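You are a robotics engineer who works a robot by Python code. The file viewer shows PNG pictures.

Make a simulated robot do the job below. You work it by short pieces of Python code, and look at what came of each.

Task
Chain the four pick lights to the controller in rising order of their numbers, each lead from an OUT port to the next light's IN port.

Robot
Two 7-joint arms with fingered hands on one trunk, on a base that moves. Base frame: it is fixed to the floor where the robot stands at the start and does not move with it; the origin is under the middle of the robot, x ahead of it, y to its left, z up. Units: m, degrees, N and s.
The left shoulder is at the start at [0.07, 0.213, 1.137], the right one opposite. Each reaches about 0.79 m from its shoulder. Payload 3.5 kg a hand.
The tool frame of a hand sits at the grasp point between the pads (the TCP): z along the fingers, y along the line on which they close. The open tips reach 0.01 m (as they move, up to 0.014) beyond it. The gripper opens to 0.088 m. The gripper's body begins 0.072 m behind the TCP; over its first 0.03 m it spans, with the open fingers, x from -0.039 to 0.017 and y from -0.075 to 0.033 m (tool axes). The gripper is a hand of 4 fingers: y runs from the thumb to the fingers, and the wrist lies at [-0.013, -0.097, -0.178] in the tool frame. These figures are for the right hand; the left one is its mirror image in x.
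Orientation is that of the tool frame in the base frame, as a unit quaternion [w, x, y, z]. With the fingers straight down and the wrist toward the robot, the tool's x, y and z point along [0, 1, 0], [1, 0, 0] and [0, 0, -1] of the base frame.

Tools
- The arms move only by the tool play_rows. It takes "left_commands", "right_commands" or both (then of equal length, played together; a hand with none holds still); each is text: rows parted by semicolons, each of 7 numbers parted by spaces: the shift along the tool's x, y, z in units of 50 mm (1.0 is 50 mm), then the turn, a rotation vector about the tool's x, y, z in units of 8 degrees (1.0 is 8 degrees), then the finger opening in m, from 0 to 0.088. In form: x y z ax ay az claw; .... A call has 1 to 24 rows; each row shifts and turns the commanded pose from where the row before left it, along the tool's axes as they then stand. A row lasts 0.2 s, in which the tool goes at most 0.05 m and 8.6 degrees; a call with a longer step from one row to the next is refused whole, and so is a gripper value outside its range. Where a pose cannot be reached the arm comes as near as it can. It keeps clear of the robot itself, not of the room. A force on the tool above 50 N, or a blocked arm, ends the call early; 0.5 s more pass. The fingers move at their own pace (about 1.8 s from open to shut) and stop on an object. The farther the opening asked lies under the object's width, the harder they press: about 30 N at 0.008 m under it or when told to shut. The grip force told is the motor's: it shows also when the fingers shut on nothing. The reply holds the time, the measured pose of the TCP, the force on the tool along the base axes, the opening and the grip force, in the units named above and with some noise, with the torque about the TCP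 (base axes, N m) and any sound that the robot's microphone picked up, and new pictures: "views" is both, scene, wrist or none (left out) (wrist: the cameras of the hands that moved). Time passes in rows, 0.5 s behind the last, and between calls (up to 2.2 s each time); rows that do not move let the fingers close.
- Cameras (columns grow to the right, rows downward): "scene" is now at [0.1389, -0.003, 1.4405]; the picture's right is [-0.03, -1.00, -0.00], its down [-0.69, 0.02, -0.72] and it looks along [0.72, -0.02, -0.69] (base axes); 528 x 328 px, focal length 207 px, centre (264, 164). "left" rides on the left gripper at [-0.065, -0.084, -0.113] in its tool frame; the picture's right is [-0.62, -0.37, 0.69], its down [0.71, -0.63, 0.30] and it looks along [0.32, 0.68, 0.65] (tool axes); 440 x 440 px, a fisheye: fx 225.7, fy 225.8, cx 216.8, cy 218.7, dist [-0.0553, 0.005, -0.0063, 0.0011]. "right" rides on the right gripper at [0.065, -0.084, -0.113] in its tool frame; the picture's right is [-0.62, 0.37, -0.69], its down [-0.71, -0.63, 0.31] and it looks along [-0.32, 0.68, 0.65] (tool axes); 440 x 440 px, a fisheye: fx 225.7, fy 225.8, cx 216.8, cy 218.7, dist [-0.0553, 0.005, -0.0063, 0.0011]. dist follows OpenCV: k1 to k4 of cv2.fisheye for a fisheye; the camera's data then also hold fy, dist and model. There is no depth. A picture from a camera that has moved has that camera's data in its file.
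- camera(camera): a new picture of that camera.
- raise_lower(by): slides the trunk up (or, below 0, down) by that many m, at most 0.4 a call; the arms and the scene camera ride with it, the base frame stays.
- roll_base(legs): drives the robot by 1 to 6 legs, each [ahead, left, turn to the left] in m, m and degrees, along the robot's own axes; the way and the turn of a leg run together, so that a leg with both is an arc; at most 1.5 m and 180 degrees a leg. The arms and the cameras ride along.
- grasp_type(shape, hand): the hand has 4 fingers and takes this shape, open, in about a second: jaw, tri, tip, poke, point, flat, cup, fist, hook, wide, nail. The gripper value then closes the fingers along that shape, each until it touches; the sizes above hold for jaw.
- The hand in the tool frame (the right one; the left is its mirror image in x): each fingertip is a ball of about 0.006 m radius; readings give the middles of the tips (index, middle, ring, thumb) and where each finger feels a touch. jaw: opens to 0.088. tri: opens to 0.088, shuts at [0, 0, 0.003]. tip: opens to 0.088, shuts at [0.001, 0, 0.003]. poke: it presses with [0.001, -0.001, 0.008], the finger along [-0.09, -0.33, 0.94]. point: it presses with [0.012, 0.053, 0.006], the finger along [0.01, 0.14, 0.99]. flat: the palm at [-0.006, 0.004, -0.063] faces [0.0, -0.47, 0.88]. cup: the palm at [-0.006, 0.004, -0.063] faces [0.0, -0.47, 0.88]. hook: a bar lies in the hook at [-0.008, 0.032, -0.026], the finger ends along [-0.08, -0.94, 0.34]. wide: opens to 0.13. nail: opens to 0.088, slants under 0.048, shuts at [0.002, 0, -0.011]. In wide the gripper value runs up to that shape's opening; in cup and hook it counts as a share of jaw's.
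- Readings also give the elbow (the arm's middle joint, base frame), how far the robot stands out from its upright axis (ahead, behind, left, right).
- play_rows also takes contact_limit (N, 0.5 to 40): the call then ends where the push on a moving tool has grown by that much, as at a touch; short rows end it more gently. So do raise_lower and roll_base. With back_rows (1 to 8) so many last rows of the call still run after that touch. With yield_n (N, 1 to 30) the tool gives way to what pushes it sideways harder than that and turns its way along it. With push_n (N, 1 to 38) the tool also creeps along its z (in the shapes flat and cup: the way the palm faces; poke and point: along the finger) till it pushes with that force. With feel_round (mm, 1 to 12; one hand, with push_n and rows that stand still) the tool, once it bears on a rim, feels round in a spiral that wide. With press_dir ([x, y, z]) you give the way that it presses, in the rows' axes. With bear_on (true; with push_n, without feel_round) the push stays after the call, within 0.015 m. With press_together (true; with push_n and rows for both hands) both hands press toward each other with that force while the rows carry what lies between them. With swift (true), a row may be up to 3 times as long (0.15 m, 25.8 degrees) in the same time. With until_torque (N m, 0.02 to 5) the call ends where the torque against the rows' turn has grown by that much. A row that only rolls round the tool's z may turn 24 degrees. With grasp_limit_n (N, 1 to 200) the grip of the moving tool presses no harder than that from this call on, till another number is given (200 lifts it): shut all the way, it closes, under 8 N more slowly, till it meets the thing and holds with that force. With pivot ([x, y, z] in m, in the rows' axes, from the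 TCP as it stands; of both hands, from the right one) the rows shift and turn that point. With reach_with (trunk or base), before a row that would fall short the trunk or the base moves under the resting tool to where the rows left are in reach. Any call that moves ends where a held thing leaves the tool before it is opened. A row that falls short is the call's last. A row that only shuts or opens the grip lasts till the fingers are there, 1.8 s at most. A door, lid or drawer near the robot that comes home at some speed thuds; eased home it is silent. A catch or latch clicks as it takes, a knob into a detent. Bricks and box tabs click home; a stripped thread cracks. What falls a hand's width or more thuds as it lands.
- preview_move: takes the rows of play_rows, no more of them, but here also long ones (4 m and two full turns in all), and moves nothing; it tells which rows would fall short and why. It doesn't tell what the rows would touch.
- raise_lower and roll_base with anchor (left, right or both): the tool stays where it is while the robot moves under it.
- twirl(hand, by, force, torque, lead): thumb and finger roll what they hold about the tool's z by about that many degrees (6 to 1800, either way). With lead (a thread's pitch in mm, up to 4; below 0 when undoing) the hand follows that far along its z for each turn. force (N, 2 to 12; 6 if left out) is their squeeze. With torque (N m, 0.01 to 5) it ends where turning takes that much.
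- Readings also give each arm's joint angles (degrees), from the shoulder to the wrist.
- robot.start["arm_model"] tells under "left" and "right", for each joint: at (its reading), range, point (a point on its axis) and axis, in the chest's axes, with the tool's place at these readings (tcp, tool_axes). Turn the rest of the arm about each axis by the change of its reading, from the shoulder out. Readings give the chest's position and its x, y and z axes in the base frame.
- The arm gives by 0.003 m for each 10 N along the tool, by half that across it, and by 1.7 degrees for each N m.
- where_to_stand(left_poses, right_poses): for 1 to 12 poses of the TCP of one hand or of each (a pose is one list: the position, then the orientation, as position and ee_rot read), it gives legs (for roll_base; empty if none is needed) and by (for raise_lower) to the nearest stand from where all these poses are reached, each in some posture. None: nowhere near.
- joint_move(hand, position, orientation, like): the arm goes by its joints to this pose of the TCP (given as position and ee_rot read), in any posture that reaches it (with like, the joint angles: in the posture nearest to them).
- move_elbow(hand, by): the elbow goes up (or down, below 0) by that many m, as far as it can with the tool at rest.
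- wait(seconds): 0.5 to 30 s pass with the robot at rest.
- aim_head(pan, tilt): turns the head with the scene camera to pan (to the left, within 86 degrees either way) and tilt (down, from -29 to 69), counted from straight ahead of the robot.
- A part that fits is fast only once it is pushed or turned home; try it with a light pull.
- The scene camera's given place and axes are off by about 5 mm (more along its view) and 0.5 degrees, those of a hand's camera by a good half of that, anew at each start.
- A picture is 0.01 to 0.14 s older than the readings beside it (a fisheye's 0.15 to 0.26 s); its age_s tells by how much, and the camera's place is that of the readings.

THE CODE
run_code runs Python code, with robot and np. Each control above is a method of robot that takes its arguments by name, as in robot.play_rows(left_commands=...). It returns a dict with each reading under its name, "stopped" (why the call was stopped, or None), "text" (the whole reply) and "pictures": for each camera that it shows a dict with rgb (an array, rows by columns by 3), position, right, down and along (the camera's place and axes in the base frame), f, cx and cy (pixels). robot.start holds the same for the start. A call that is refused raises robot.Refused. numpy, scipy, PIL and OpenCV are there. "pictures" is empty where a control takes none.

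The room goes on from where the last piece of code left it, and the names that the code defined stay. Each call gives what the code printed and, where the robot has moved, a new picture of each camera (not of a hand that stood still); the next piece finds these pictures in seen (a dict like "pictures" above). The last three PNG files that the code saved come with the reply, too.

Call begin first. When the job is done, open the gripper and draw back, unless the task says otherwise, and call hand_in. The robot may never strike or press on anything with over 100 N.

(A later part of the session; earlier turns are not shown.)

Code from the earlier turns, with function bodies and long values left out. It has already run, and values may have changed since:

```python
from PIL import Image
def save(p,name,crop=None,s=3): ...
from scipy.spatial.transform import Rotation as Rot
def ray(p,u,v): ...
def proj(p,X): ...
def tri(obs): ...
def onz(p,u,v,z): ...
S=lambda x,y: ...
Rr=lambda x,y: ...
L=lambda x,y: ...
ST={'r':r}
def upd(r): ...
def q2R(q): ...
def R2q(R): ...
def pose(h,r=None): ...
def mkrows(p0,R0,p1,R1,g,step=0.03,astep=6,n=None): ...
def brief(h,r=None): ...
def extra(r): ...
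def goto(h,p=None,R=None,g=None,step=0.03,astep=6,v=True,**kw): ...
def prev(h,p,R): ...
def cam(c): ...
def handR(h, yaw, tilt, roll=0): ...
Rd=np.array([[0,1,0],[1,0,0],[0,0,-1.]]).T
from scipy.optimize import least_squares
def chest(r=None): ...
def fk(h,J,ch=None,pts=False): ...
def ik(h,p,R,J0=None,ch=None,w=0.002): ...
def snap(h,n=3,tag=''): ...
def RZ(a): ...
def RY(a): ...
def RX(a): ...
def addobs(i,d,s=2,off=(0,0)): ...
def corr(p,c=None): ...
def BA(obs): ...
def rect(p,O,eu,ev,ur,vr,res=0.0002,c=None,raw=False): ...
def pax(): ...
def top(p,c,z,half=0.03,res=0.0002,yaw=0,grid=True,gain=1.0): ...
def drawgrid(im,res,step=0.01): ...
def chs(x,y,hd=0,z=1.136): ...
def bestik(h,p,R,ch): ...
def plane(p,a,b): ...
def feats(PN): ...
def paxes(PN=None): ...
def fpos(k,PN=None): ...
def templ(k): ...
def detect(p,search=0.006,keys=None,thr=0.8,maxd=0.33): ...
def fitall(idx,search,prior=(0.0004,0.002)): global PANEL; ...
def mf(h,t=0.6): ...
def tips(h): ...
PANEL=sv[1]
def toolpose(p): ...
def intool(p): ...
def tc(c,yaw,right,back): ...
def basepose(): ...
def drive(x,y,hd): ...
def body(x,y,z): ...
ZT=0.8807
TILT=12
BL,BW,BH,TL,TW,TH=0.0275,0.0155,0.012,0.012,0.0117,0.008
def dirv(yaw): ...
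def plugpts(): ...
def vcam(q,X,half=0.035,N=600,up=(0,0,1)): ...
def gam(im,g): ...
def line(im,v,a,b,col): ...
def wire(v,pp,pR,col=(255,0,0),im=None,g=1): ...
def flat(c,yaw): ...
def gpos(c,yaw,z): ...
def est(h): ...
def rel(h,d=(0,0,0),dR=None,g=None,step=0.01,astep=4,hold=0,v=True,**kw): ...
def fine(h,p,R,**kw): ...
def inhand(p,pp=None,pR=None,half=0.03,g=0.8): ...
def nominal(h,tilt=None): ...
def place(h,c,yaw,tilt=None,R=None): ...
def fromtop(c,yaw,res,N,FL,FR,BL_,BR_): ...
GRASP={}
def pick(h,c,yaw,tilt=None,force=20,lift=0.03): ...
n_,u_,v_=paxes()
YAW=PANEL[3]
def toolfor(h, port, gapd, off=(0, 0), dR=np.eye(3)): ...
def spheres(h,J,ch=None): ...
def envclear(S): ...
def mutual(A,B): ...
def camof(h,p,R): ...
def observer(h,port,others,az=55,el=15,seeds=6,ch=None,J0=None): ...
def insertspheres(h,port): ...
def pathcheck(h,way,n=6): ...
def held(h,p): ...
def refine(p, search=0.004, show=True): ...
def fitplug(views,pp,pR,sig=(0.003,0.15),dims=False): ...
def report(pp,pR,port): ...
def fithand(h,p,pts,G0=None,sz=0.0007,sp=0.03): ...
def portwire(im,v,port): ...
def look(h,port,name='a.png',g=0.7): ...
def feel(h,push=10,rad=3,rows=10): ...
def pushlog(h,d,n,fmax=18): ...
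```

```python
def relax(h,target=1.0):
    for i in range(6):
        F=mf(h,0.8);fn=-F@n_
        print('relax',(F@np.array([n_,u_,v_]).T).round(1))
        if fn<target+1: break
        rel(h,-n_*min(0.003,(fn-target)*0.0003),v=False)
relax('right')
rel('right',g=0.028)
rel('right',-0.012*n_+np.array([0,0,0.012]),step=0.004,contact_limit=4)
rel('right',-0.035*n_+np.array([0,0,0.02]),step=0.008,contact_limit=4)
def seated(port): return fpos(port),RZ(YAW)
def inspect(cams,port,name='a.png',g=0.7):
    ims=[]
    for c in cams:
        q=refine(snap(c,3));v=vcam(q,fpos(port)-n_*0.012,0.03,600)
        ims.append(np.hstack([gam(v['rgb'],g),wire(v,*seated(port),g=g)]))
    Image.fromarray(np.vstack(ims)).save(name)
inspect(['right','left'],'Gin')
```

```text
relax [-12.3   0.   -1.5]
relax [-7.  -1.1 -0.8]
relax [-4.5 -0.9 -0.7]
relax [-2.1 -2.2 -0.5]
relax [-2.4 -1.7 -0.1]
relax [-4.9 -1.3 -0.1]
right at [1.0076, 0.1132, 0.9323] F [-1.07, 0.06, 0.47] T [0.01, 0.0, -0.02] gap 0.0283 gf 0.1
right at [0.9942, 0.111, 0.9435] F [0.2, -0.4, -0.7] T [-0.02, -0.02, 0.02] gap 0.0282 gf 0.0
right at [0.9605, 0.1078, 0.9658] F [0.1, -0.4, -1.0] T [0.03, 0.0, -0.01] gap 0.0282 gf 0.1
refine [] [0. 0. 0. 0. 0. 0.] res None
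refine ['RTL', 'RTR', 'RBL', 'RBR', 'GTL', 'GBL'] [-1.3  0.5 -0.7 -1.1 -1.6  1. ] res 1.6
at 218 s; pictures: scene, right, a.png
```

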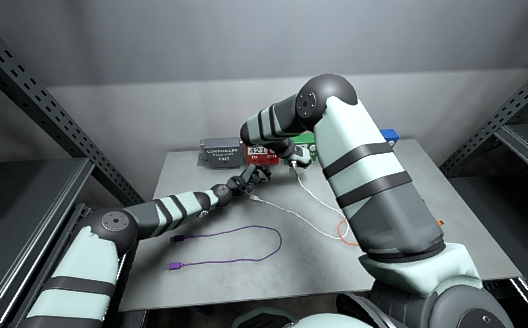

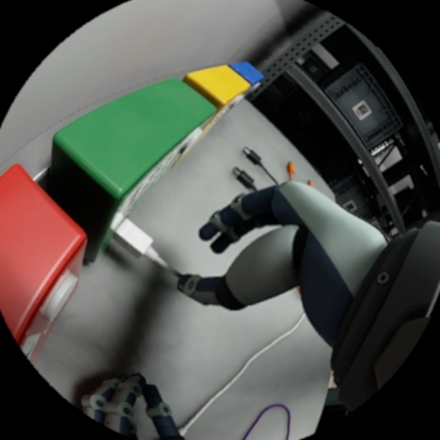

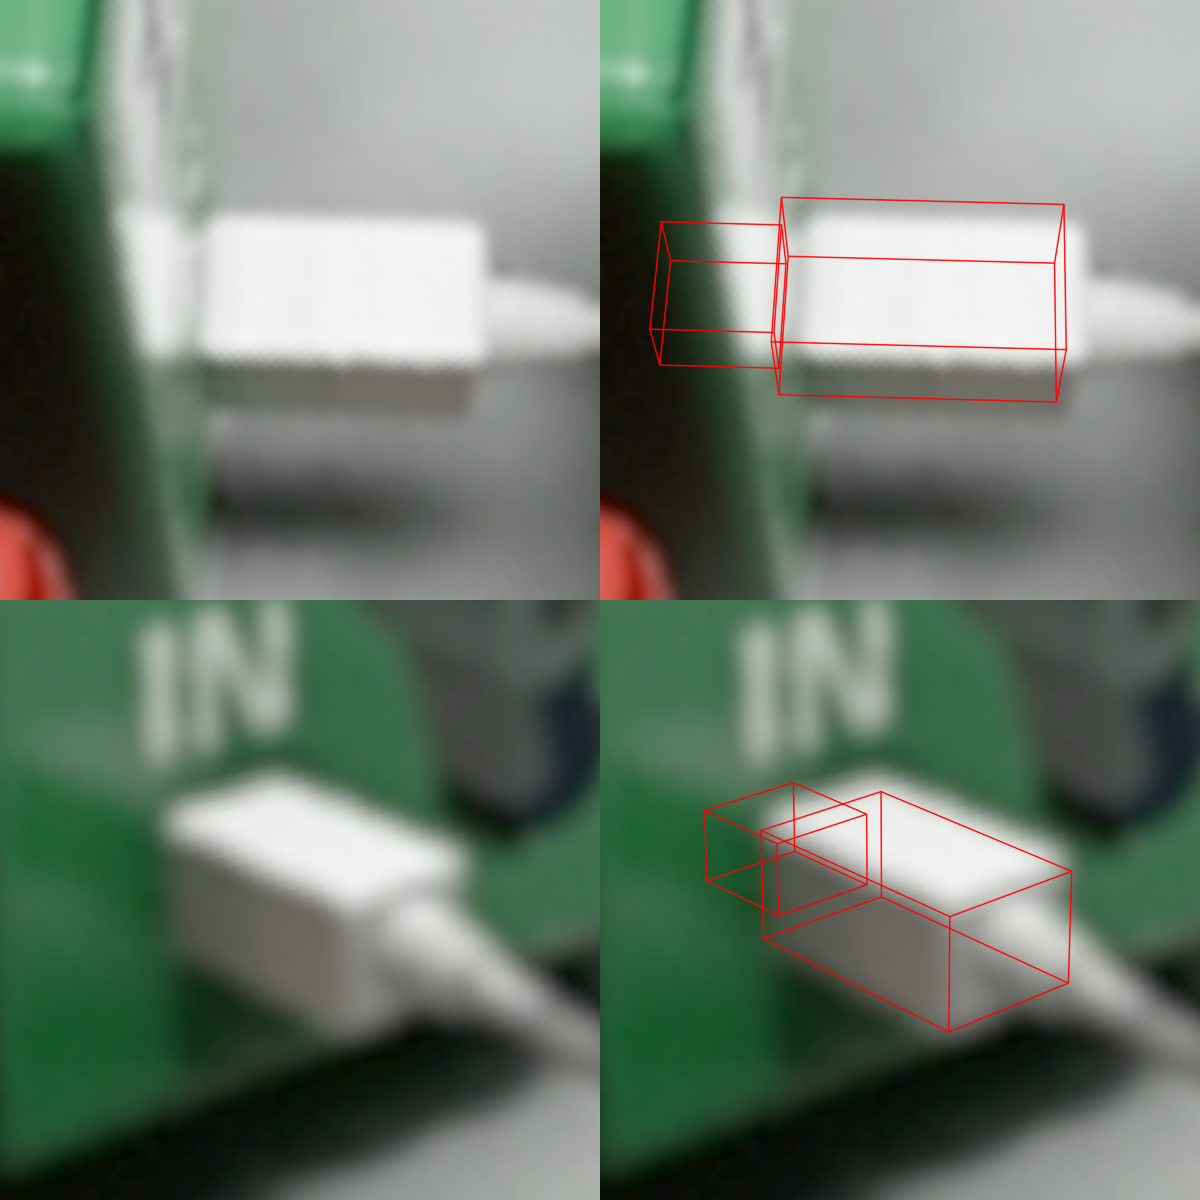

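```python
def clr(h):
    S=spheres(h,ST['r'][h+'_joint angles']);return envclear(S).min(0).round(3)
def safe(h,p,R=None,n=None,g=None,step=0.02,astep=5,lim=0.0,**kw):
    p0,R0=pose(h);p=np.array(p,float);R=R0 if R is None else R
    rv=Rot.from_matrix(R0.T@R).as_rotvec()
    n=n or int(max(1,np.ceil(np.linalg.norm(p-p0)/0.06),np.ceil(np.degrees(np.linalg.norm(rv))/15)))
    for t in np.linspace(0,1,n+1)[1:]:
        c0=clr(h)
        r=goto(h,p0+(p-p0)*t,R0@Rot.from_rotvec(rv*t).as_matrix(),g=g,step=step,astep=astep,v=False,**kw)
        c=clr(h)
        if r['stopped'] or 'short' in r['text'] or (min(c[2:])<lim and min(c[2:])<min(c0[2:])):
            extra(r);print(c,r[h+'_joint angles']);raise RuntimeError('halt')
    print(h,'at',r[h+'_position'],'J',r[h+'_joint angles'],'clear',c)
safe('right',[0.92,0.03,1.03],handR('right',30,TILT))
safe('right',body(0.45,-0.22,1.06),RZ(10)@Rd)
safe('left',[0.88,0.25,1.0],RZ(-25)@Rd)
safe('left',body(0.47,0.03,1.06),RZ(0)@Rd)
p=snap('left',2)
Image.fromarray(top(p,(0.87,0.26),ZT+BH,half=0.05,yaw=60,res=0.000125)).save('a.png')
for st in [(0.36,0.02,4,1.236),(0.36,0.05,15,1.236),(0.36,0.08,-6,1.236),(0.36,0.0,-6,1.236)]:
    ch=chs(*st);print(st)
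    print(' w2',ik('left',gpos((0.872,0.26),65,0.892),handR('left',65,TILT),[100,0,0,70,55,-50,120],ch))
    for k in ['C','Rin']:
        print(' ',k,ik('left',fpos(k)-0.014*n_,handR('left',4,TILT),[105,0,10,60,50,-20,70],ch))
```

```text
right at [0.9195, 0.0303, 1.0304] J [142.0, 22.7, 13.6, 121.3, 58.5, 4.4, 68.6] clear [0.133 0.09  0.494 0.577]
right at [0.8622, 0.1703, 1.0604] J [151.8, 24.6, 23.6, 133.4, 40.2, 14.0, 9.0] clear [0.164 0.131 0.423 0.557]
left at [0.8796, 0.2496, 1.0011] J [122.4, -15.5, 43.5, 84.9, 17.2, -2.5, -26.3] clear [0.105 0.087 0.181 0.828]
left at [0.7851, 0.4096, 1.0585] J [141.3, 7.6, 39.9, 119.5, 27.4, 8.6, -8.3] clear [0.163 0.184 0.086 0.946]
(0.36, 0.02, 4, 1.236)
 w2 (array([ 89., -20., -12.,  40.,  43., -83., 131.]), np.float64(0.0), np.float64(0.0))
  C (array([ 94.,  -7.,  -1.,  40.,  48., -36.,  65.]), np.float64(0.0), np.float64(0.0))
  Rin (array([ 89., -21., -14.,  31.,  44., -53.,  78.]), np.float64(0.0), np.float64(0.0))
(0.36, 0.05, 15, 1.236)
 w2 (array([ 97., -23.,  16.,  48.,  58., -60., 121.]), np.float64(29.2), np.float64(13.4))
  C (array([ 81., -19., -42.,  12.,  -0., -66., 109.]), np.float64(0.8), np.float64(0.2))
  Rin (array([ 90., -23.,  33.,  27.,  68., -14.,  49.]), np.float64(30.4), np.float64(11.5))
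(0.36, 0.08, -6, 1.236)
 w2 (array([ 96., -13.,   2.,  53.,  53., -73., 131.]), np.float64(0.0), np.float64(0.0))
  C (array([104.,   1.,   6.,  61.,  52., -26.,  73.]), np.float64(0.0), np.float64(0.0))
  Rin (array([ 97., -15.,   1.,  46.,  56., -42.,  77.]), np.float64(0.0), np.float64(0.0))
(0.36, 0.0, -6, 1.236)
 w2 (array([ 98.,  -4.,   3.,  58.,  54., -65., 125.]), np.float64(0.0), np.float64(0.0))
  C (array([104.,   9.,   2.,  61.,  46., -23.,  69.]), np.float64(0.0), np.float64(0.0))
  Rin (array([101.,  -4.,   5.,  55.,  53., -31.,  74.]), np.float64(0.0), np.float64(0.0))
at 236 s; pictures: scene, right, left, a.png
```

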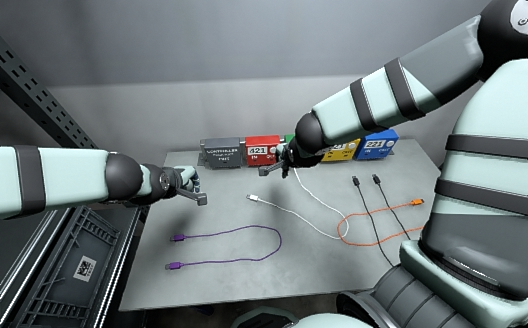

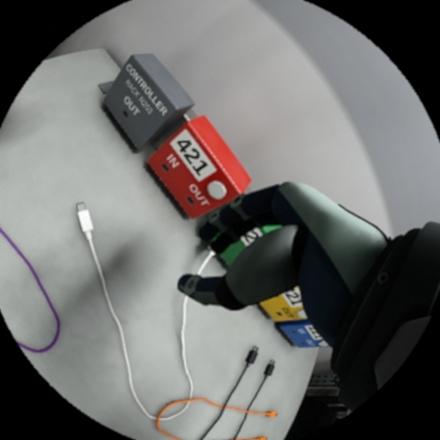

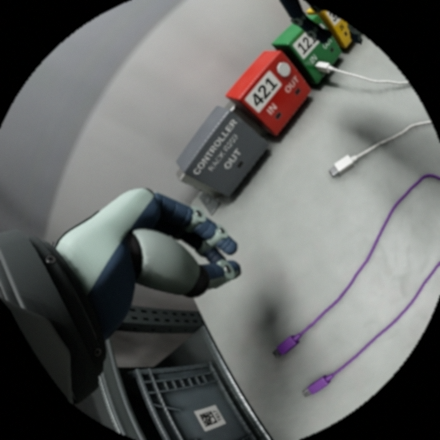

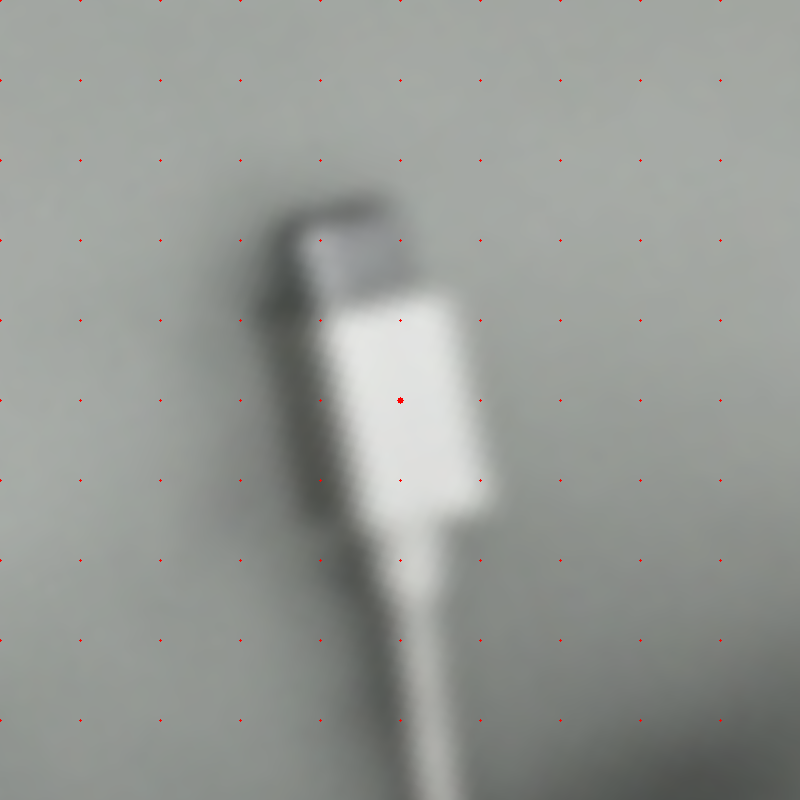

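```python
w2,y2=fromtop((0.87,0.26),60,0.000125,800,(322,312),(452,288),(365,530),(495,505));print(w2,y2)
drive(0.36,0.0,-10)
upd(robot.aim_head(pan=20,tilt=50))
safe('left',[0.85,0.2,1.0],handR('left',-30,TILT),g=0.028)
safe('left',gpos(w2,y2,0.96),handR('left',y2,TILT))
safe('left',gpos(w2,y2,0.93),handR('left',y2,TILT))
p=snap('left',2)
Image.fromarray(top(p,w2,ZT+BH,half=0.04,yaw=y2,res=0.0001)).save('a.png')
```

```text
[0.87037328 0.25852153] 71.18322817036082
base [  0.36   -0.    -10.451] [0.518, 0.265, 0.303, 0.395] None
left at [0.8515, 0.2005, 0.999] J [136.1, 11.6, 20.6, 127.9, 55.3, 10.5, 77.5] clear [0.104 0.138 0.404 0.685]
left at [0.8721, 0.2551, 0.96] J [108.1, 5.4, 9.8, 64.8, 72.6, -64.0, 115.0] clear [0.065 0.063 0.379 0.693]
left at [0.8694, 0.2568, 0.9284] J [104.3, 7.3, 12.6, 63.3, 71.0, -60.5, 118.0] clear [0.035 0.04  0.376 0.698]
at 259 s; pictures: scene, right, left, a.png
```

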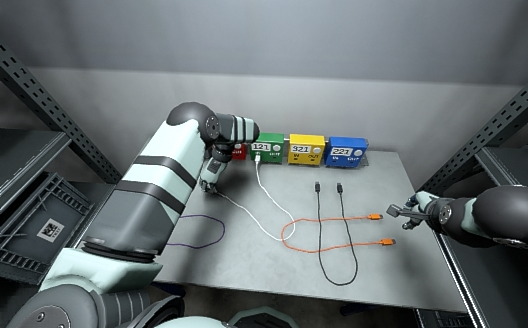

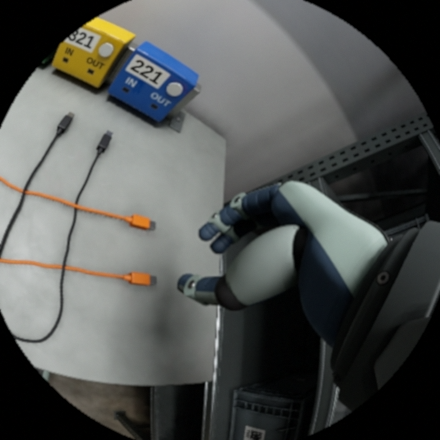

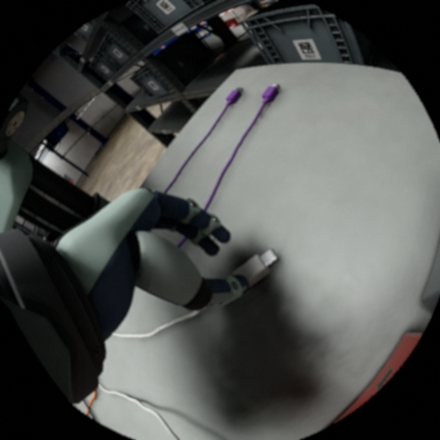

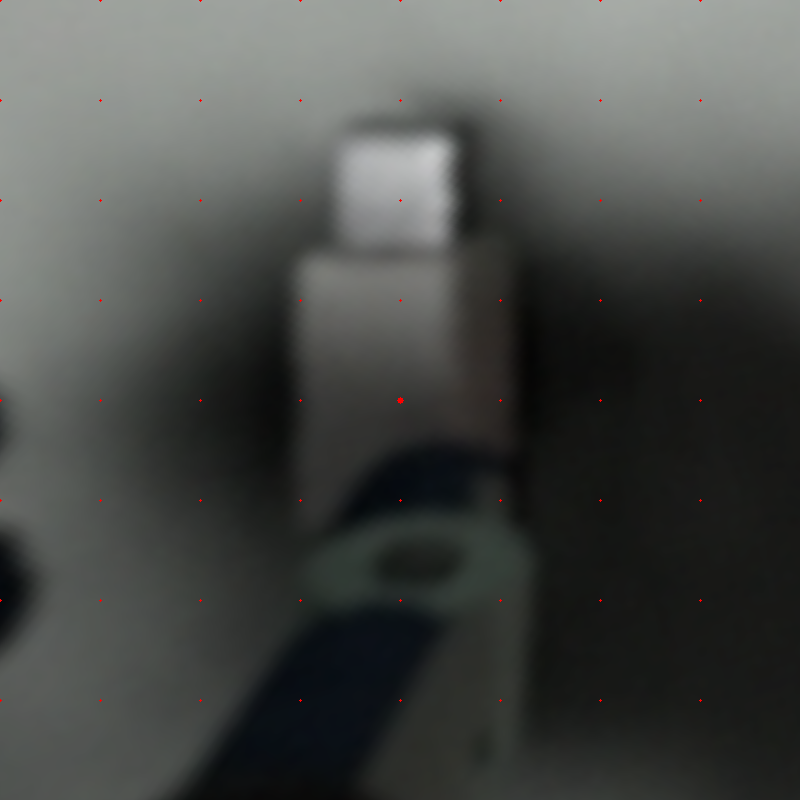

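```python
GB=0.018
def est(h):
    c=robot.camera(camera=h)['pictures'][h];c['h']=h
    p,R=toolpose(c);p2,R2=pose(h)
    return 0.5*p+0.5*p2,Rot.from_matrix([R,R2]).mean().as_matrix()
def approach(h,pts,R,step=0.006,**kw):
    # go through the points, blending each new reading with the exact relative moves
    upd(robot.wait(seconds=0.5));x,Rx=est(h);Pv=0.5
    for i,p in enumerate(pts):
        d=np.array(p)-x
        r=rel(h,d,(R@Rx.T) if i==0 else Rot.from_rotvec(0.5*Rot.from_matrix(R@Rx.T).as_rotvec()).as_matrix(),step=step,v=False,**kw)
        if r['stopped']: extra(r);raise RuntimeError('stopped')
        x=x+d;Pv+=0.04+(np.linalg.norm(d)*15)**2
        upd(robot.wait(seconds=0.5));z,Rx=est(h);k=Pv/(Pv+0.5);x=x+k*(z-x);Pv*=1-k
    e=np.array(pts[-1])-x;print('left over mm',(e*1000).round(1))
    return e
def pick(h,c,yaw,tilt=None,force=30,lift=0.03,g=0.028):
    Rg=handR(h,yaw,TILT if tilt is None else tilt)
    goto(h,gpos(c,yaw,0.922),Rg,g=g,step=0.015,astep=5,v=False)
    e=approach(h,[gpos(c,yaw,z) for z in (0.912,0.904,0.898)],Rg,contact_limit=4)
    rel(h,[e[0],e[1],-0.010],step=0.001,contact_limit=1.5)
    rel(h,[0,0,0.0006],v=False)
    rel(h,g=0.0,grasp_limit_n=force,v=False)
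    pa=snap(h,2)
    rel(h,[0,0,lift],step=0.006,hold=3)
    pb=snap(h,2)
    G=GRASP[h]=nominal(h,tilt)
    ims=[]
    for p in (pa,pb):
        tp,tR=toolpose(p);ims.append(wire(inhand(p),tp+tR@G[0],tR@G[1],g=0.7))
    Image.fromarray(np.hstack(ims)).save('a.png')
    return pb
w2=tc(w2,y2,-0.0015,-0.0005)
pb=pick('left',w2,y2)
```

```text
left over mm [ 0.  -0.1  0.1]
   | stopped in row 9 (left hand): the force on the tool changed by as much as was asked; the commanded pose now lies on the row's line, as far along as the tool got
left at [0.8682, 0.2572, 0.8922] F [0.1, 0.0, 1.5] T [-0.01, 0.01, 0.01] gap 0.0289 gf 0.1
   | left_touch: [[-0.0099, 0.0055, 0.0026], [0.0084, 0.0071, 0.0033], -, [0.0002, -0.0105, 0.0017]]
left at [0.867, 0.2576, 0.9219] F [0.16, -0.27, -0.03] T [0.02, -0.03, 0.02] gap 0.0076 gf 30.4
at 272 s; pictures: scene, left, a.png
```

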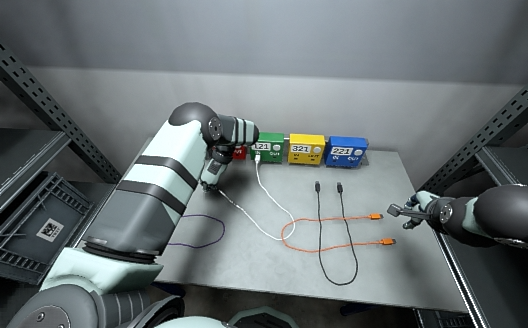

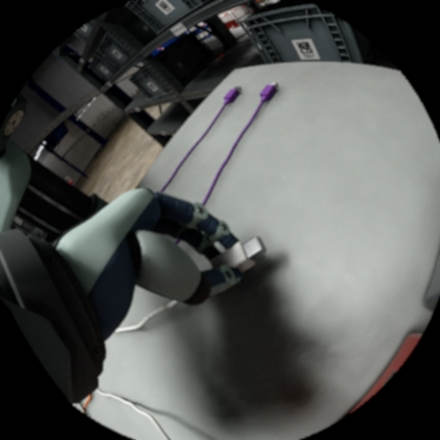

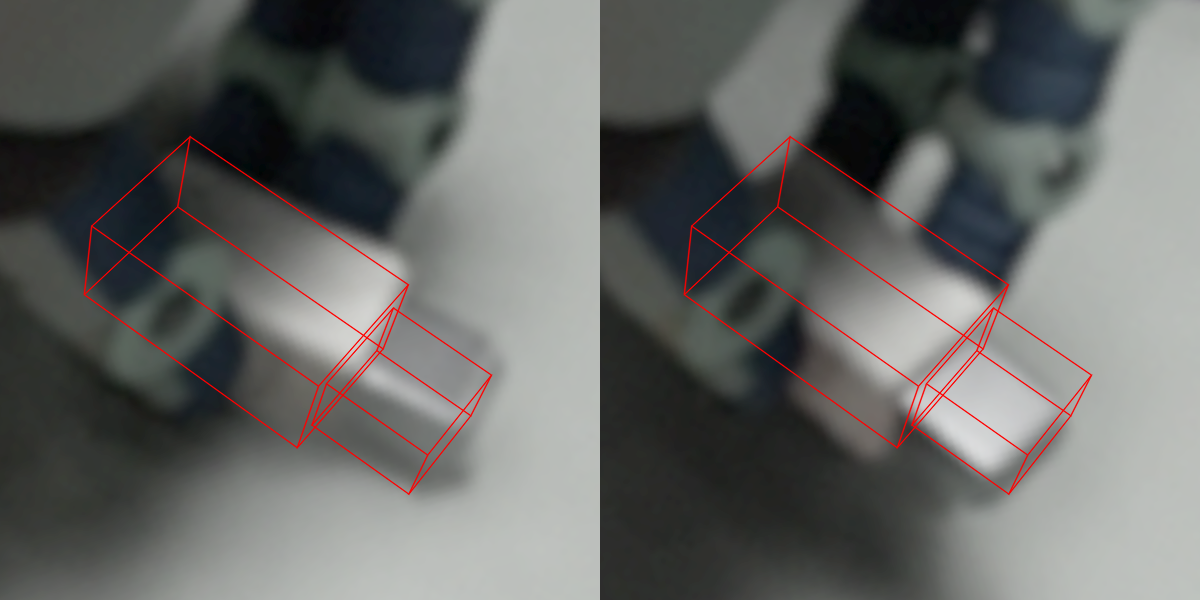

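```python
TLOG={'left':[],'right':[]}
def upd(r):
    ST['r']=r
    for h in TLOG:
        t=r.get(h+'_touch')
        if t and all(isinstance(t[i],(list,tuple,np.ndarray)) for i in (0,1,3)):
            a=np.array([t[0],t[1],t[3]],float)
            if not TLOG[h] or not np.array_equal(a,TLOG[h][-1]): TLOG[h].append(a)
    return r
print(ST['r'].get('left_touch'))
pt,Rt=toolfor('left','C',0.045)
safe('left',[0.88,0.29,0.94],handR('left',40,TILT),n=3,step=0.01,astep=4)
safe('left',pt,Rt,n=5,step=0.01,astep=4)
ph=snap('left',4)
print(len(TLOG['left']),np.mean(TLOG['left'],0).round(4),np.std(TLOG['left'],0).round(4))
def showhand(h,p,g=0.7):
    v=inhand(p);tp,tR=toolpose(p);G=GRASP[h]
    Image.fromarray(np.hstack([gam(v['rgb'],g),wire(v,tp+tR@G[0],tR@G[1],g=g)])).save('a.png')
showhand('left',ph)
```

```text
[[-0.0099, 0.005, 0.0021], [0.0075, 0.0069, 0.0031], None, [0.0, -0.0095, 0.0019]]
left at [0.8807, 0.2901, 0.9392] J [114.7, 8.3, 9.2, 84.6, 59.6, -37.2, 107.3] clear [0.046 0.047 0.348 0.711]
left at [0.9271, 0.3665, 0.9311] J [118.4, 15.2, -2.8, 91.4, 41.9, -9.6, 79.7] clear [0.037 0.035 0.262 0.769]
9 [[-0.0073  0.0065  0.0028]
 [ 0.0066  0.0061  0.0033]
 [-0.001  -0.0103  0.0019]] [[0.0009 0.0011 0.0005]
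 [0.0011 0.0012 0.0004]
 [0.0017 0.0007 0.0006]]
at 280 s; pictures: scene, left, a.png
```

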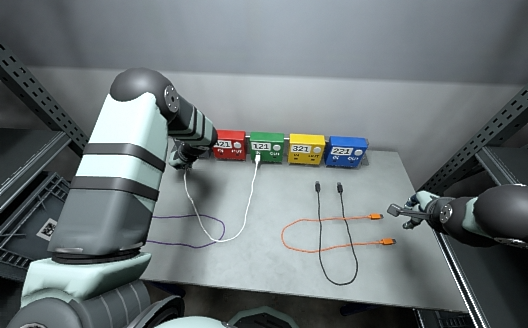

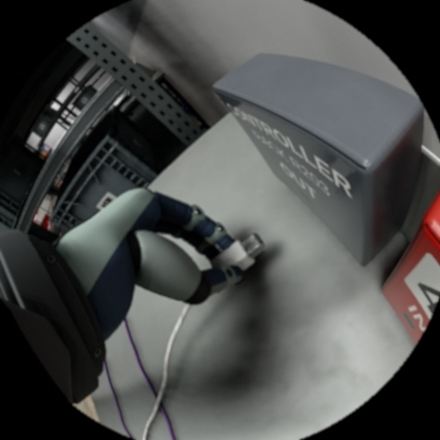

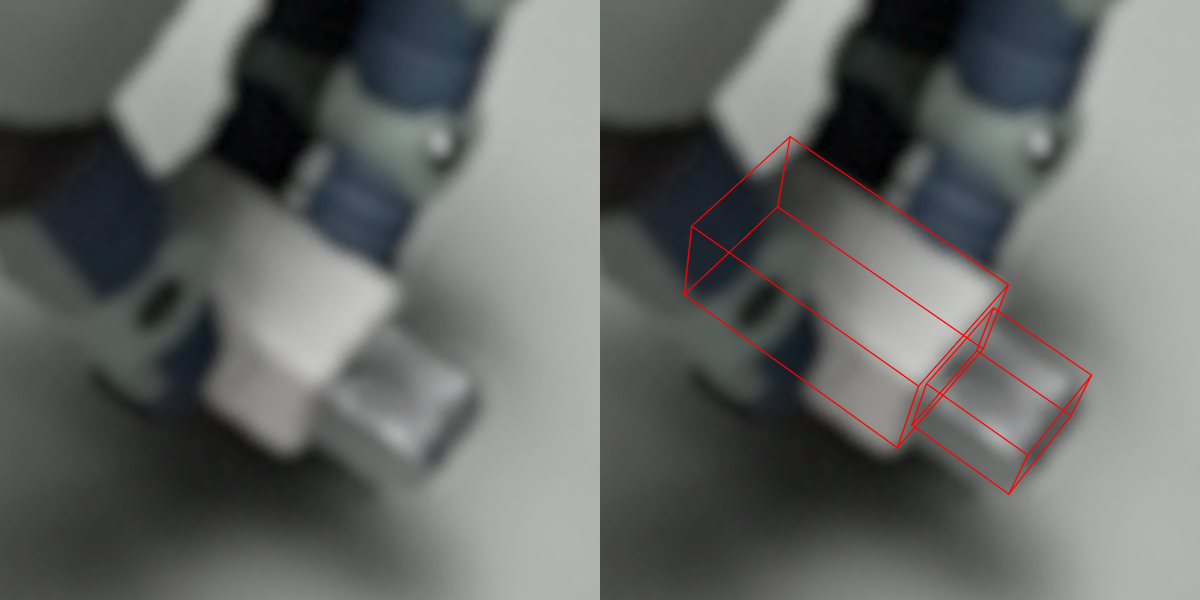

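```python
def fithand(h,p,pts,G0=None,sz=0.0008,sp=0.03,y0=None):
    G0=G0 or nominal(h);tp,tR=toolpose(p);v=inhand(p);P=plugpts()
    if y0 is None:
        T=np.mean(TLOG[h][-10:],0);y0=(T[0,1]+T[1,1])/4+T[2,1]/2
    def mk(x): return G0[0]+G0[1]@x[:3],G0[1]@Rot.from_rotvec(x[3:]).as_matrix()
    def f(x):
        a,R=mk(x);res=[]
        for k,uv in pts:
            A,B=[proj(v,tp+tR@(a+R@P[j])) for j in k.split('-')];t=(B-A)/np.linalg.norm(B-A);e=np.array(uv)-A
            res.append((t[0]*e[1]-t[1]*e[0])/4)
        c=a-R[:,0]*GB
        return np.r_[res,(c[1]-y0)/0.0006,x[0]/0.003,(x[2]+GB*x[4])/sz,x[3]/0.03,x[4]/sp,x[5]/0.07]
    s=least_squares(f,np.zeros(6),x_scale=0.001)
    print('y0',round(y0,4),'shift mm',(s.x[:3]*1000).round(1),'rot deg',np.degrees(s.x[3:]).round(1),'res',s.fun.round(1))
    G=mk(s.x);print(G[0].round(4));GRASP[h]=G
    Image.fromarray(wire(v,tp+tR@G[0],tR@G[1],g=0.7)).save('a.png')
def E(d): return [(k,uv) for k,l in d.items() for uv in l]
fithand('left',ph,E({'sLU-bLU':[(215,160),(300,220),(392,283)],'sRD-bRD':[(215,412),(275,457)],'tLU-rLU':[(400,328),(465,373)],'tRD-rRD':[(320,450)],'tLD-tRD':[(472,425),(437,472)],'sLU-sRU':[(385,315),(330,378)]}))
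def touchport(h,port,off=(0,0)):
    R=toolfor(h,port,0)[1]
    e=approach(h,[toolfor(h,port,gd,off)[0] for gd in (0.03,0.02,0.014,0.009,0.005)],R,contact_limit=4)
    rel(h,e,v=False)
    a=est(h)[0]
    r=rel(h,0.012*n_,step=0.001,contact_limit=3)
    F=mf(h);print('F nuv',(F@np.array([n_,u_,v_]).T).round(1))
    p,R=est(h);G=GRASP[h];report(p+R@G[0],R@G[1],port)
touchport('left','C')
```

```text
y0 -0.002 shift mm [ 0.7 -2.4  1.1] rot deg [-0.3 -0.6 -1.5] res [ 0.8  0.8  1.1 -1.4 -1.3  0.1  0.4 -0.1  0.2 -0.7  0.6 -0.2  0.2  0.2
  1.1 -0.2 -0.3 -0.4]
[-0.0174 -0.0024  0.008 ]
left over mm [ 0.1 -0.1  0.1]
   | left_touch: [[-0.0084, 0.0065, 0.0038], [0.0073, 0.0053, 0.0029], -, [-0.0014, -0.01, 0.0018]]
   | stopped in row 9 (left hand): the force on the tool changed by as much as was asked; the commanded pose now lies on the row's line, as far along as the tool got
left at [0.9743, 0.3706, 0.9322] F [-0.3, -0.1, 0.8] T [0.02, -0.04, 0.02] gap 0.0076 gf 29.9
F nuv [-1.4 -0.8 -1.5]
tip: gap -1.4 right 0.7 down -0.7 mm; roll 0.3 pitch(down+) 0.2 yaw(left+) 0.1
at 291 s; pictures: scene, left, a.png
```

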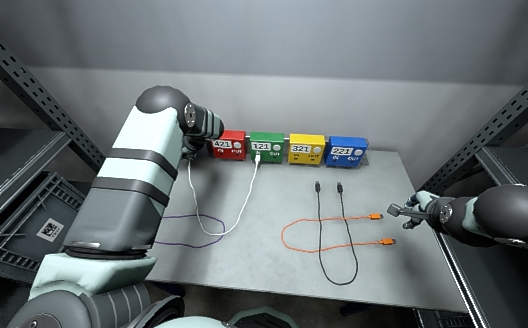

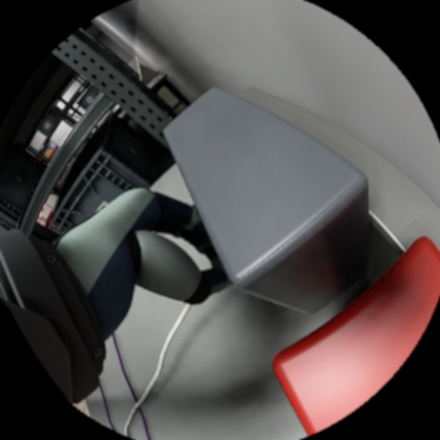

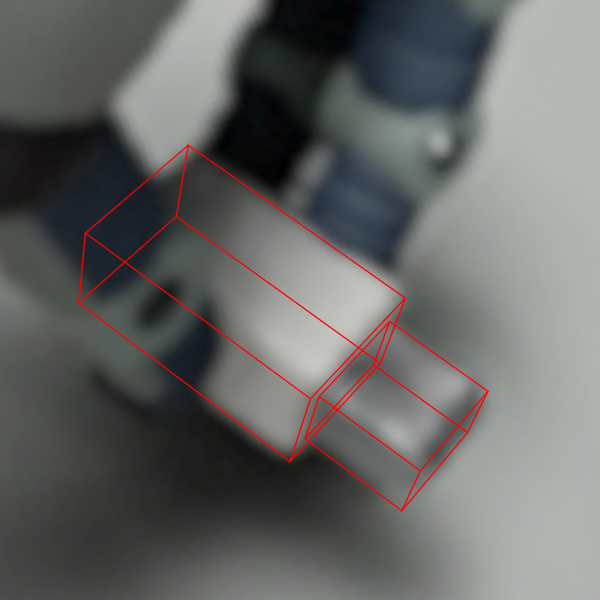

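```python
def depth(h,port):
    p,R=est(h);G=GRASP[h];report(p+R@G[0],R@G[1],port)
r=feel('left',push=12);depth('left','C')
```

```text
| left_touch: [[-0.0073, 0.0053, 0.002], [0.0076, 0.0072, 0.0032], -, [0.0002, -0.0098, 0.0023]]
   | the left tool went since the first touch: [0.0054, 0.0016, 0.0004]
   | stopped in row 10 (left hand): it sank and bears again, or is held from two sides; the commanded pose is now the measured one
moved n,u,v [ 6.7 -0.8  0.2] F [-6.23, -0.16, 1.69] [-6.4, -0.8, 2.2] T [0.01, -0.02, 0.0] gap 0.0076
tip: gap -8.4 right -0.2 down -0.1 mm; roll -0.1 pitch(down+) 1.3 yaw(left+) 0.0
at 294 s; pictures: scene, left
```

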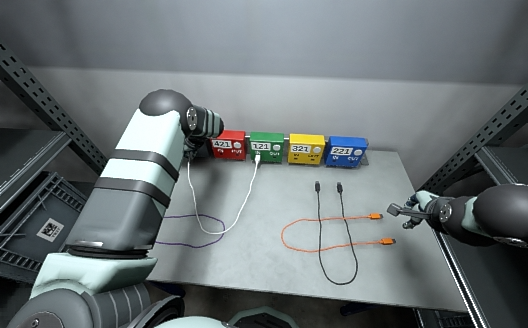

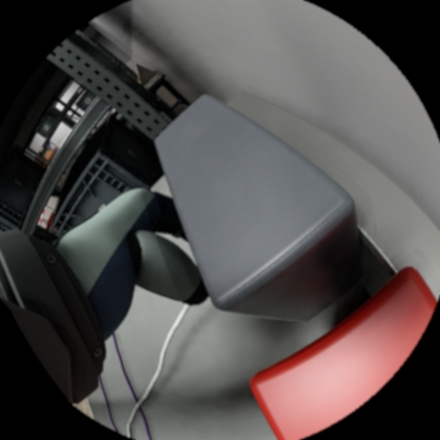

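```python
def pushlog(h,n=16,fmax=15.5,d=0.001):
    for i in range(n):
        r=rel(h,d*n_,hold=3,v=False)
        F=np.array(r[h+'_mean force']);e=est(h)[0]
        other=[l for l in r['text'].split('\n') if 'sound' in l or 'click' in l or 'stopped' in l or 'heard' in l]
        print('n %.1f'%((e-PANEL[:3])@n_*1000),'F nuv',(F@np.array([n_,u_,v_]).T).round(1),'T',r[h+'_ft_torque'],r[h+'_finger_gap'],other)
        if abs(F@n_)>fmax or r['stopped']: break
pushlog('left');depth('left','C');print(ST['r']['text'])
```

```text
n -22.6 F nuv [-6.5  1.3 -2.7] T [0.01, -0.03, -0.06] 0.0076 []
n -22.1 F nuv [-8.9  0.9 -2.3] T [0.0, -0.06, 0.0] 0.0077 []
n -21.9 F nuv [-10.4   0.5  -2. ] T [-0.02, 0.0, -0.08] 0.0077 []
n -22.2 F nuv [-11.7   1.1  -2.5] T [0.01, 0.0, -0.06] 0.0077 []
n -18.3 F nuv [-9.2  1.4 -1.7] T [0.01, -0.03, -0.04] 0.0076 ['heard: snap']
n -18.3 F nuv [-9.7  2.1 -2. ] T [0.01, -0.01, -0.08] 0.0076 []
n -18.2 F nuv [-10.8   1.1  -2.1] T [0.01, -0.01, -0.02] 0.0076 []
n -18.0 F nuv [-13.5   1.2  -3. ] T [-0.02, 0.02, 0.0] 0.0077 []
n -17.5 F nuv [-13.7   1.1  -3. ] T [0.0, -0.01, -0.03] 0.0077 []
n -17.0 F nuv [-16.2   1.6  -3.6] T [-0.01, -0.01, 0.0] 0.0077 []
tip: gap -13.6 right -0.3 down -0.2 mm; roll -0.2 pitch(down+) 1.7 yaw(left+) 0.3
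clock: 303.3
left_position: [0.9863, 0.372, 0.932]
left_ee_rot: [0.085, -0.051, 0.995, 0.006]
left_ft_force: [-16.7, -3.0, 3.6]
left_mean force: [-16.03, -2.72, 3.58]
left_ft_torque: [-0.01, -0.01, 0.0]
left_finger_gap: 0.0077
left_grasp_force: 29.6
left_shape: tri
left_fingertips: [[-0.0068, 0.0095, 0.0026], [0.0074, 0.0092, 0.0029], [0.0208, -0.0031, -0.0558], [-0.0006, -0.0126, 0.0023]]
left_touch: [[-0.0065, 0.0062, 0.0029], [0.0067, 0.0062, 0.0038], -, [0.0, -0.0095, 0.0023]]
left_joint angles: [107.5, 12.5, -4.8, 65.9, 41.9, -26.3, 71.9]
left_elbow: [0.7537, 0.2133, 1.2915]
right_position: [0.7604, -0.3005, 1.0606]
right_ee_rot: [-0.002, 0.832, 0.555, 0.003]
right_ft_force: [0.2, 0.1, 0.2]
right_mean force: [-0.06, -0.11, -0.13]
right_ft_torque: [-0.01, -0.04, 0.02]
right_finger_gap: 0.0282
right_grasp_force: 0.1
right_shape: tri
right_fingertips: [[0.0066, 0.0205, 0.0032], [-0.0076, 0.02, 0.0033], [-0.0213, -0.0064, -0.0466], [-0.0004, -0.0217, 0.0035]]
right_joint angles: [151.7, 24.6, 23.6, 132.9, 40.0, 13.6, 8.2]
right_elbow: [0.5173, -0.3577, 1.46]
left joints allow a turn about the tool's z of: [150.0, -40.0]
trunk travel left (down, up): [-0.796, 0.044]
robot x, y, heading: [0.3572, 0.0035, -10.3]
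stands out: [0.642, 0.265, 0.519, 0.397]
chest position: [0.3552, -0.0005, 1.2329]
chest axes: [[0.9835, -0.1811, 0.0004], [0.1811, 0.9835, 0.0014], [-0.0006, -0.0013, 1.0]]
head pan, tilt: [20.0, 49.9]
at 303 s; pictures: scene, left
```

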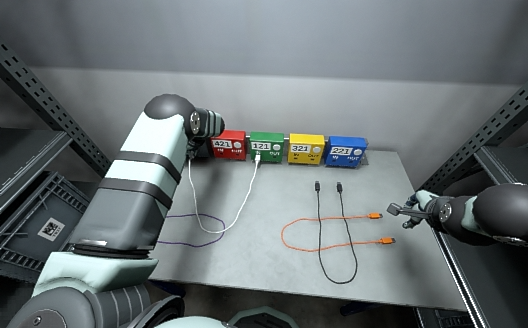

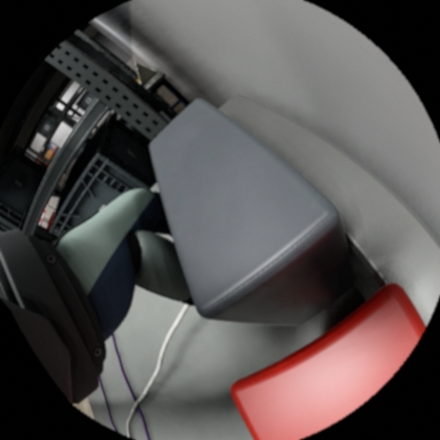

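```python
def finish(h,port):
    # take the push off, pull lightly, come back to no load, let go
    for i in range(16):
        r=rel(h,-0.001*n_ if i>2 else -0.0015*n_,hold=2,v=False);fn=np.array(r[h+'_mean force'])@n_
        hd=[l for l in r['text'].split('\n') if 'heard' in l or 'stopped' in l]
        print('%.1f'%fn,hd if hd else '',end=' ')
        if fn>2.0: break
    print();depth(h,port)
    rel(h,0.001*n_,v=False)
    rel(h,g=0.028)
    rel(h,-0.010*n_+np.array([0,0,0.014]),step=0.004,contact_limit=4,v=False)
    rel(h,-0.04*n_+np.array([0,0,0.015]),step=0.008,contact_limit=4)
finish('left','C')
inspect(['left'],'C')
```

```text
-14.2  -12.4  -10.1  -8.2  -6.3  -5.1  -2.0  -1.6  1.0  2.8  
tip: gap -9.8 right -1.3 down -0.2 mm; roll -0.1 pitch(down+) 0.9 yaw(left+) -0.3
left at [0.9829, 0.3736, 0.9328] F [0.73, -0.65, 0.14] T [-0.02, 0.0, 0.01] gap 0.0301 gf 0.1
left at [0.9321, 0.3689, 0.9615] F [1.2, 0.4, 0.5] T [-0.01, 0.01, 0.0] gap 0.0299 gf 0.1
refine [] [0. 0. 0. 0. 0. 0.] res None
at 317 s; pictures: scene, left, a.png
```

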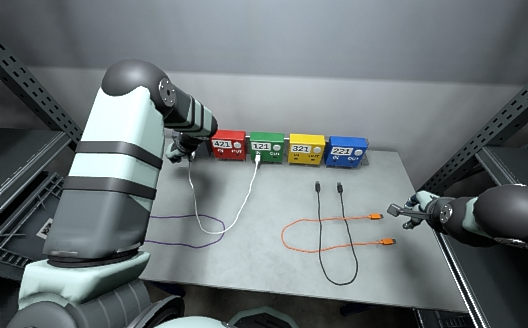

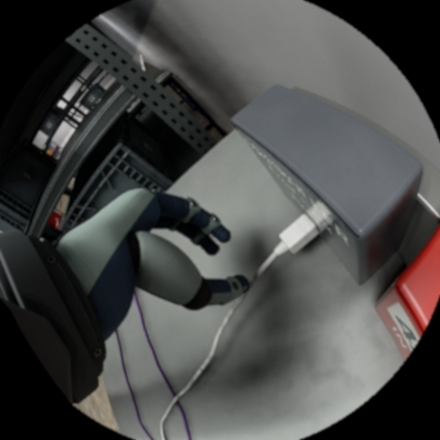

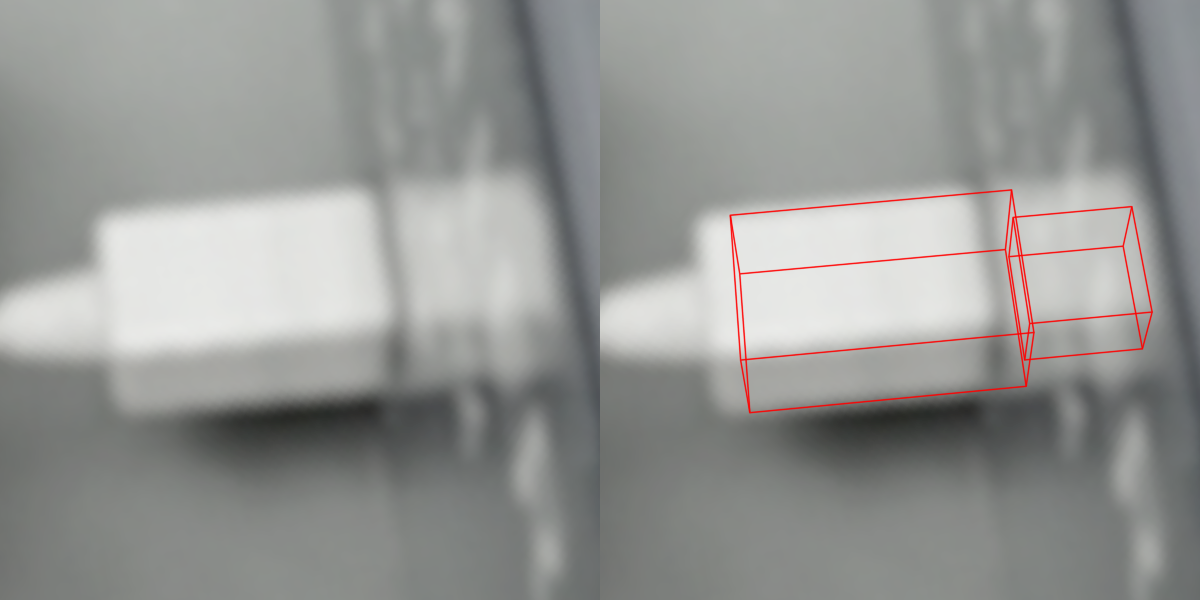

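```python
safe('left',[0.88,0.33,1.03],handR('left',-20,TILT))
safe('left',body(0.45,0.05,1.06),RZ(-10)@Rd)
safe('right',body(0.45,-0.22,1.06),RZ(-15)@Rd)
drive(0.36,0.14,20)
upd(robot.aim_head(pan=-30,tilt=50))
safe('right',[0.88,-0.14,0.98],handR('right',45,TILT))
p=snap('right',3);q=refine(p)
Image.fromarray(top(p,(0.82,-0.17),ZT+0.003,half=0.22,yaw=0,res=0.0005,grid=False)).save('a.png')
Image.fromarray(np.hstack([top(p,(0.948,-0.119),ZT+BH,half=0.03,yaw=0,res=0.0001,gain=0.6),top(p,(0.955,-0.199),ZT+BH,half=0.03,yaw=0,res=0.0001,gain=0.6)])).save('b.png')
```

```text
left at [0.8805, 0.3306, 1.0288] J [145.2, 15.0, -6.3, 119.8, 36.8, 4.5, 62.2] clear [0.134 0.108 0.291 0.769]
left at [0.8091, -0.0301, 1.0606] J [152.8, -7.9, 34.9, 125.7, 28.5, 5.7, 26.7] clear [0.164 0.191 0.413 0.523]
right at [0.7617, -0.2982, 1.0601] J [152.8, 28.9, 22.0, 133.5, 36.2, 14.5, -3.0] clear [0.164 0.256 0.832 0.191]
base [ 0.361  0.142 19.95 ] [0.505, 0.265, 0.271, 0.419] None
right at [0.8772, -0.1393, 0.9793] J [153.8, 48.2, -7.6, 130.4, 45.1, 31.6, 32.2] clear [0.085 0.131 0.645 0.364]
refine ['Yout', 'Yin', 'YTL', 'YTR', 'YBL', 'YBR', 'Bout', 'Bin', 'BTL', 'BTR', 'BBL', 'BBR'] [ 0.7 -0.2 -0.1  0.1 -0.1  2.7] res 1.0
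at 339 s; pictures: scene, right, left, a.png, b.png
```

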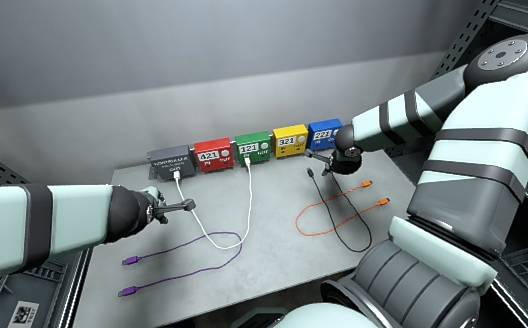

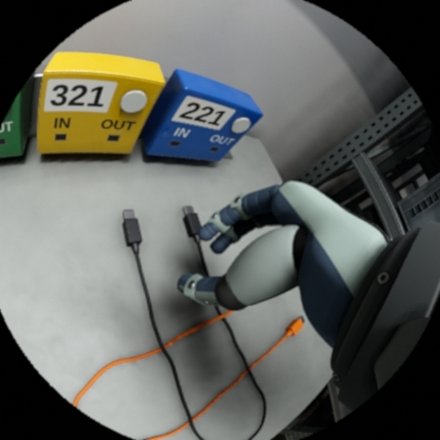

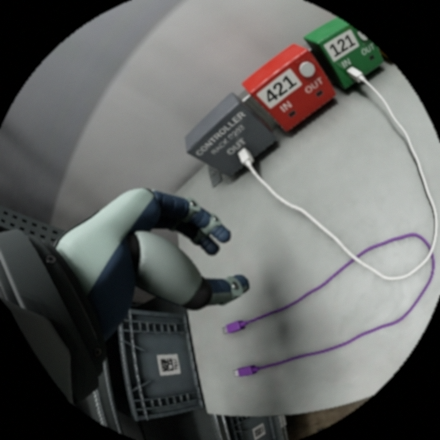

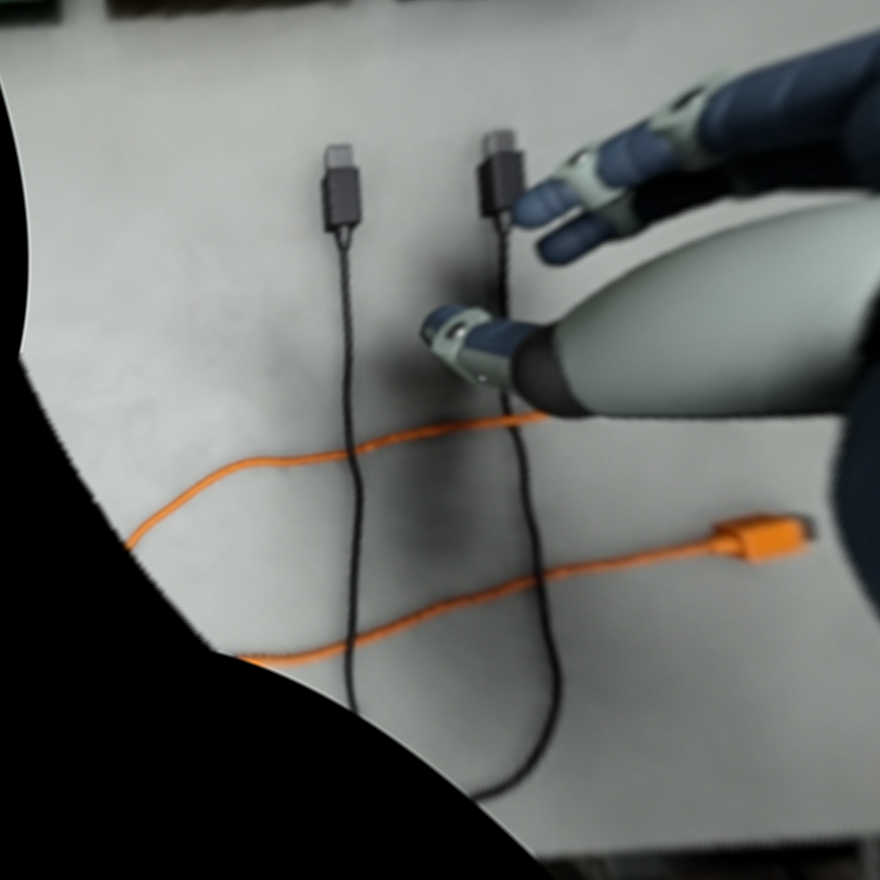

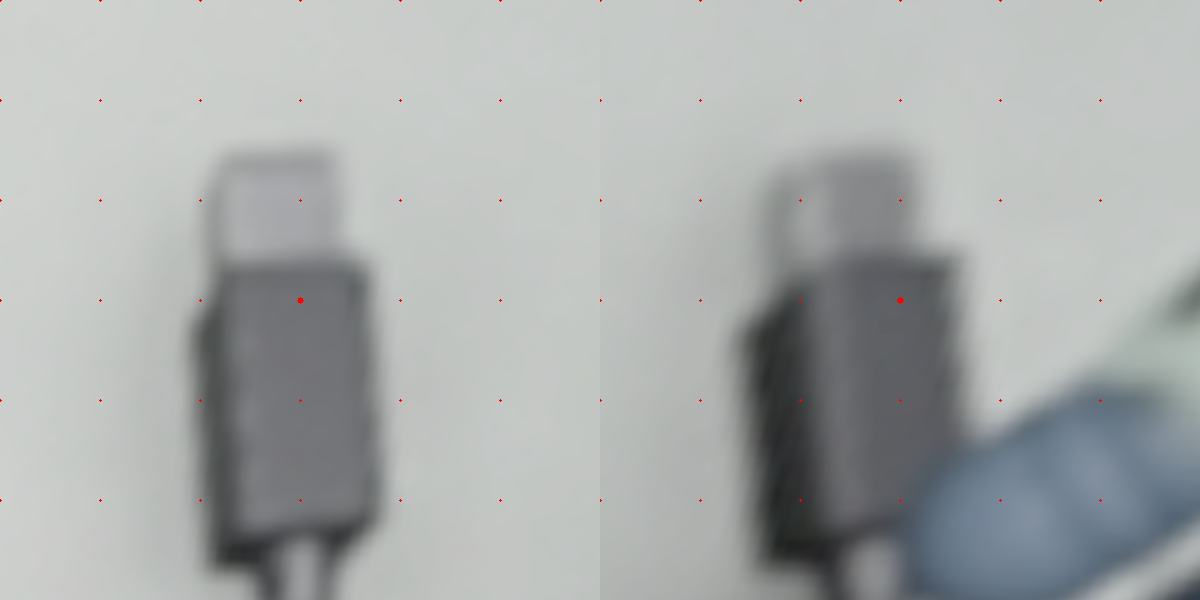

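```python
k1,yk1=fromtop((0.948,-0.119),0,0.0001,600,(215,265),(372,258),(228,535),(385,525));print(k1,yk1)
safe('right',gpos(k1,yk1,0.95),handR('right',yk1,TILT))
TLOG['right']=[]
pb=pick('right',k1,yk1,force=25)
pt,Rt=toolfor('right','Gout',0.045)
safe('right',[0.94,-0.05,0.945],Rt,n=3,step=0.01,astep=4)
safe('right',pt,Rt,n=5,step=0.01,astep=4)
ph=snap('right',4)
print(len(TLOG['right']),np.mean(TLOG['right'],0).round(4))
showhand('right',ph,0.55)
```

```text
[ 0.938425 -0.119   ] 2.7719326790021803
right at [0.9361, -0.1191, 0.9497] J [123.3, 28.3, 14.4, 102.2, 63.5, 0.1, 79.6] clear [0.055 0.066 0.601 0.468]
left over mm [ 0.  -0.4 -0.4]
   | right_touch: [-, [-0.0119, 0.0185, 0.0095], -, -]
   | stopped in row 10 (right hand): the force on the tool changed by as much as was asked; the commanded pose now lies on the row's line, as far along as the tool got
right at [0.9334, -0.1204, 0.8908] F [-1.4, 0.0, 2.3] T [-0.07, 0.04, -0.01] gap 0.0278 gf 0.1
   | right_touch: [[0.0067, 0.0076, 0.0032], [-0.0042, 0.0109, 0.0069], -, [0.0009, -0.0067, 0.0022]]
right at [0.9332, -0.1193, 0.9214] F [-0.16, -0.64, -0.2] T [-0.03, 0.01, 0.02] gap 0.0094 gf 17.8
right at [0.939, -0.0497, 0.9458] J [118.6, 18.8, 20.7, 98.0, 65.8, -5.6, 84.9] clear [0.049 0.056 0.533 0.534]
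right at [0.9508, 0.0449, 0.9316] J [111.0, 5.1, 25.9, 83.9, 69.1, -15.1, 86.6] clear [0.037 0.036 0.44  0.536]
13 [[ 0.0066  0.0075  0.003 ]
 [-0.0064  0.0095  0.0068]
 [ 0.0006 -0.0078  0.0028]]
at 364 s; pictures: scene, right, a.png
```

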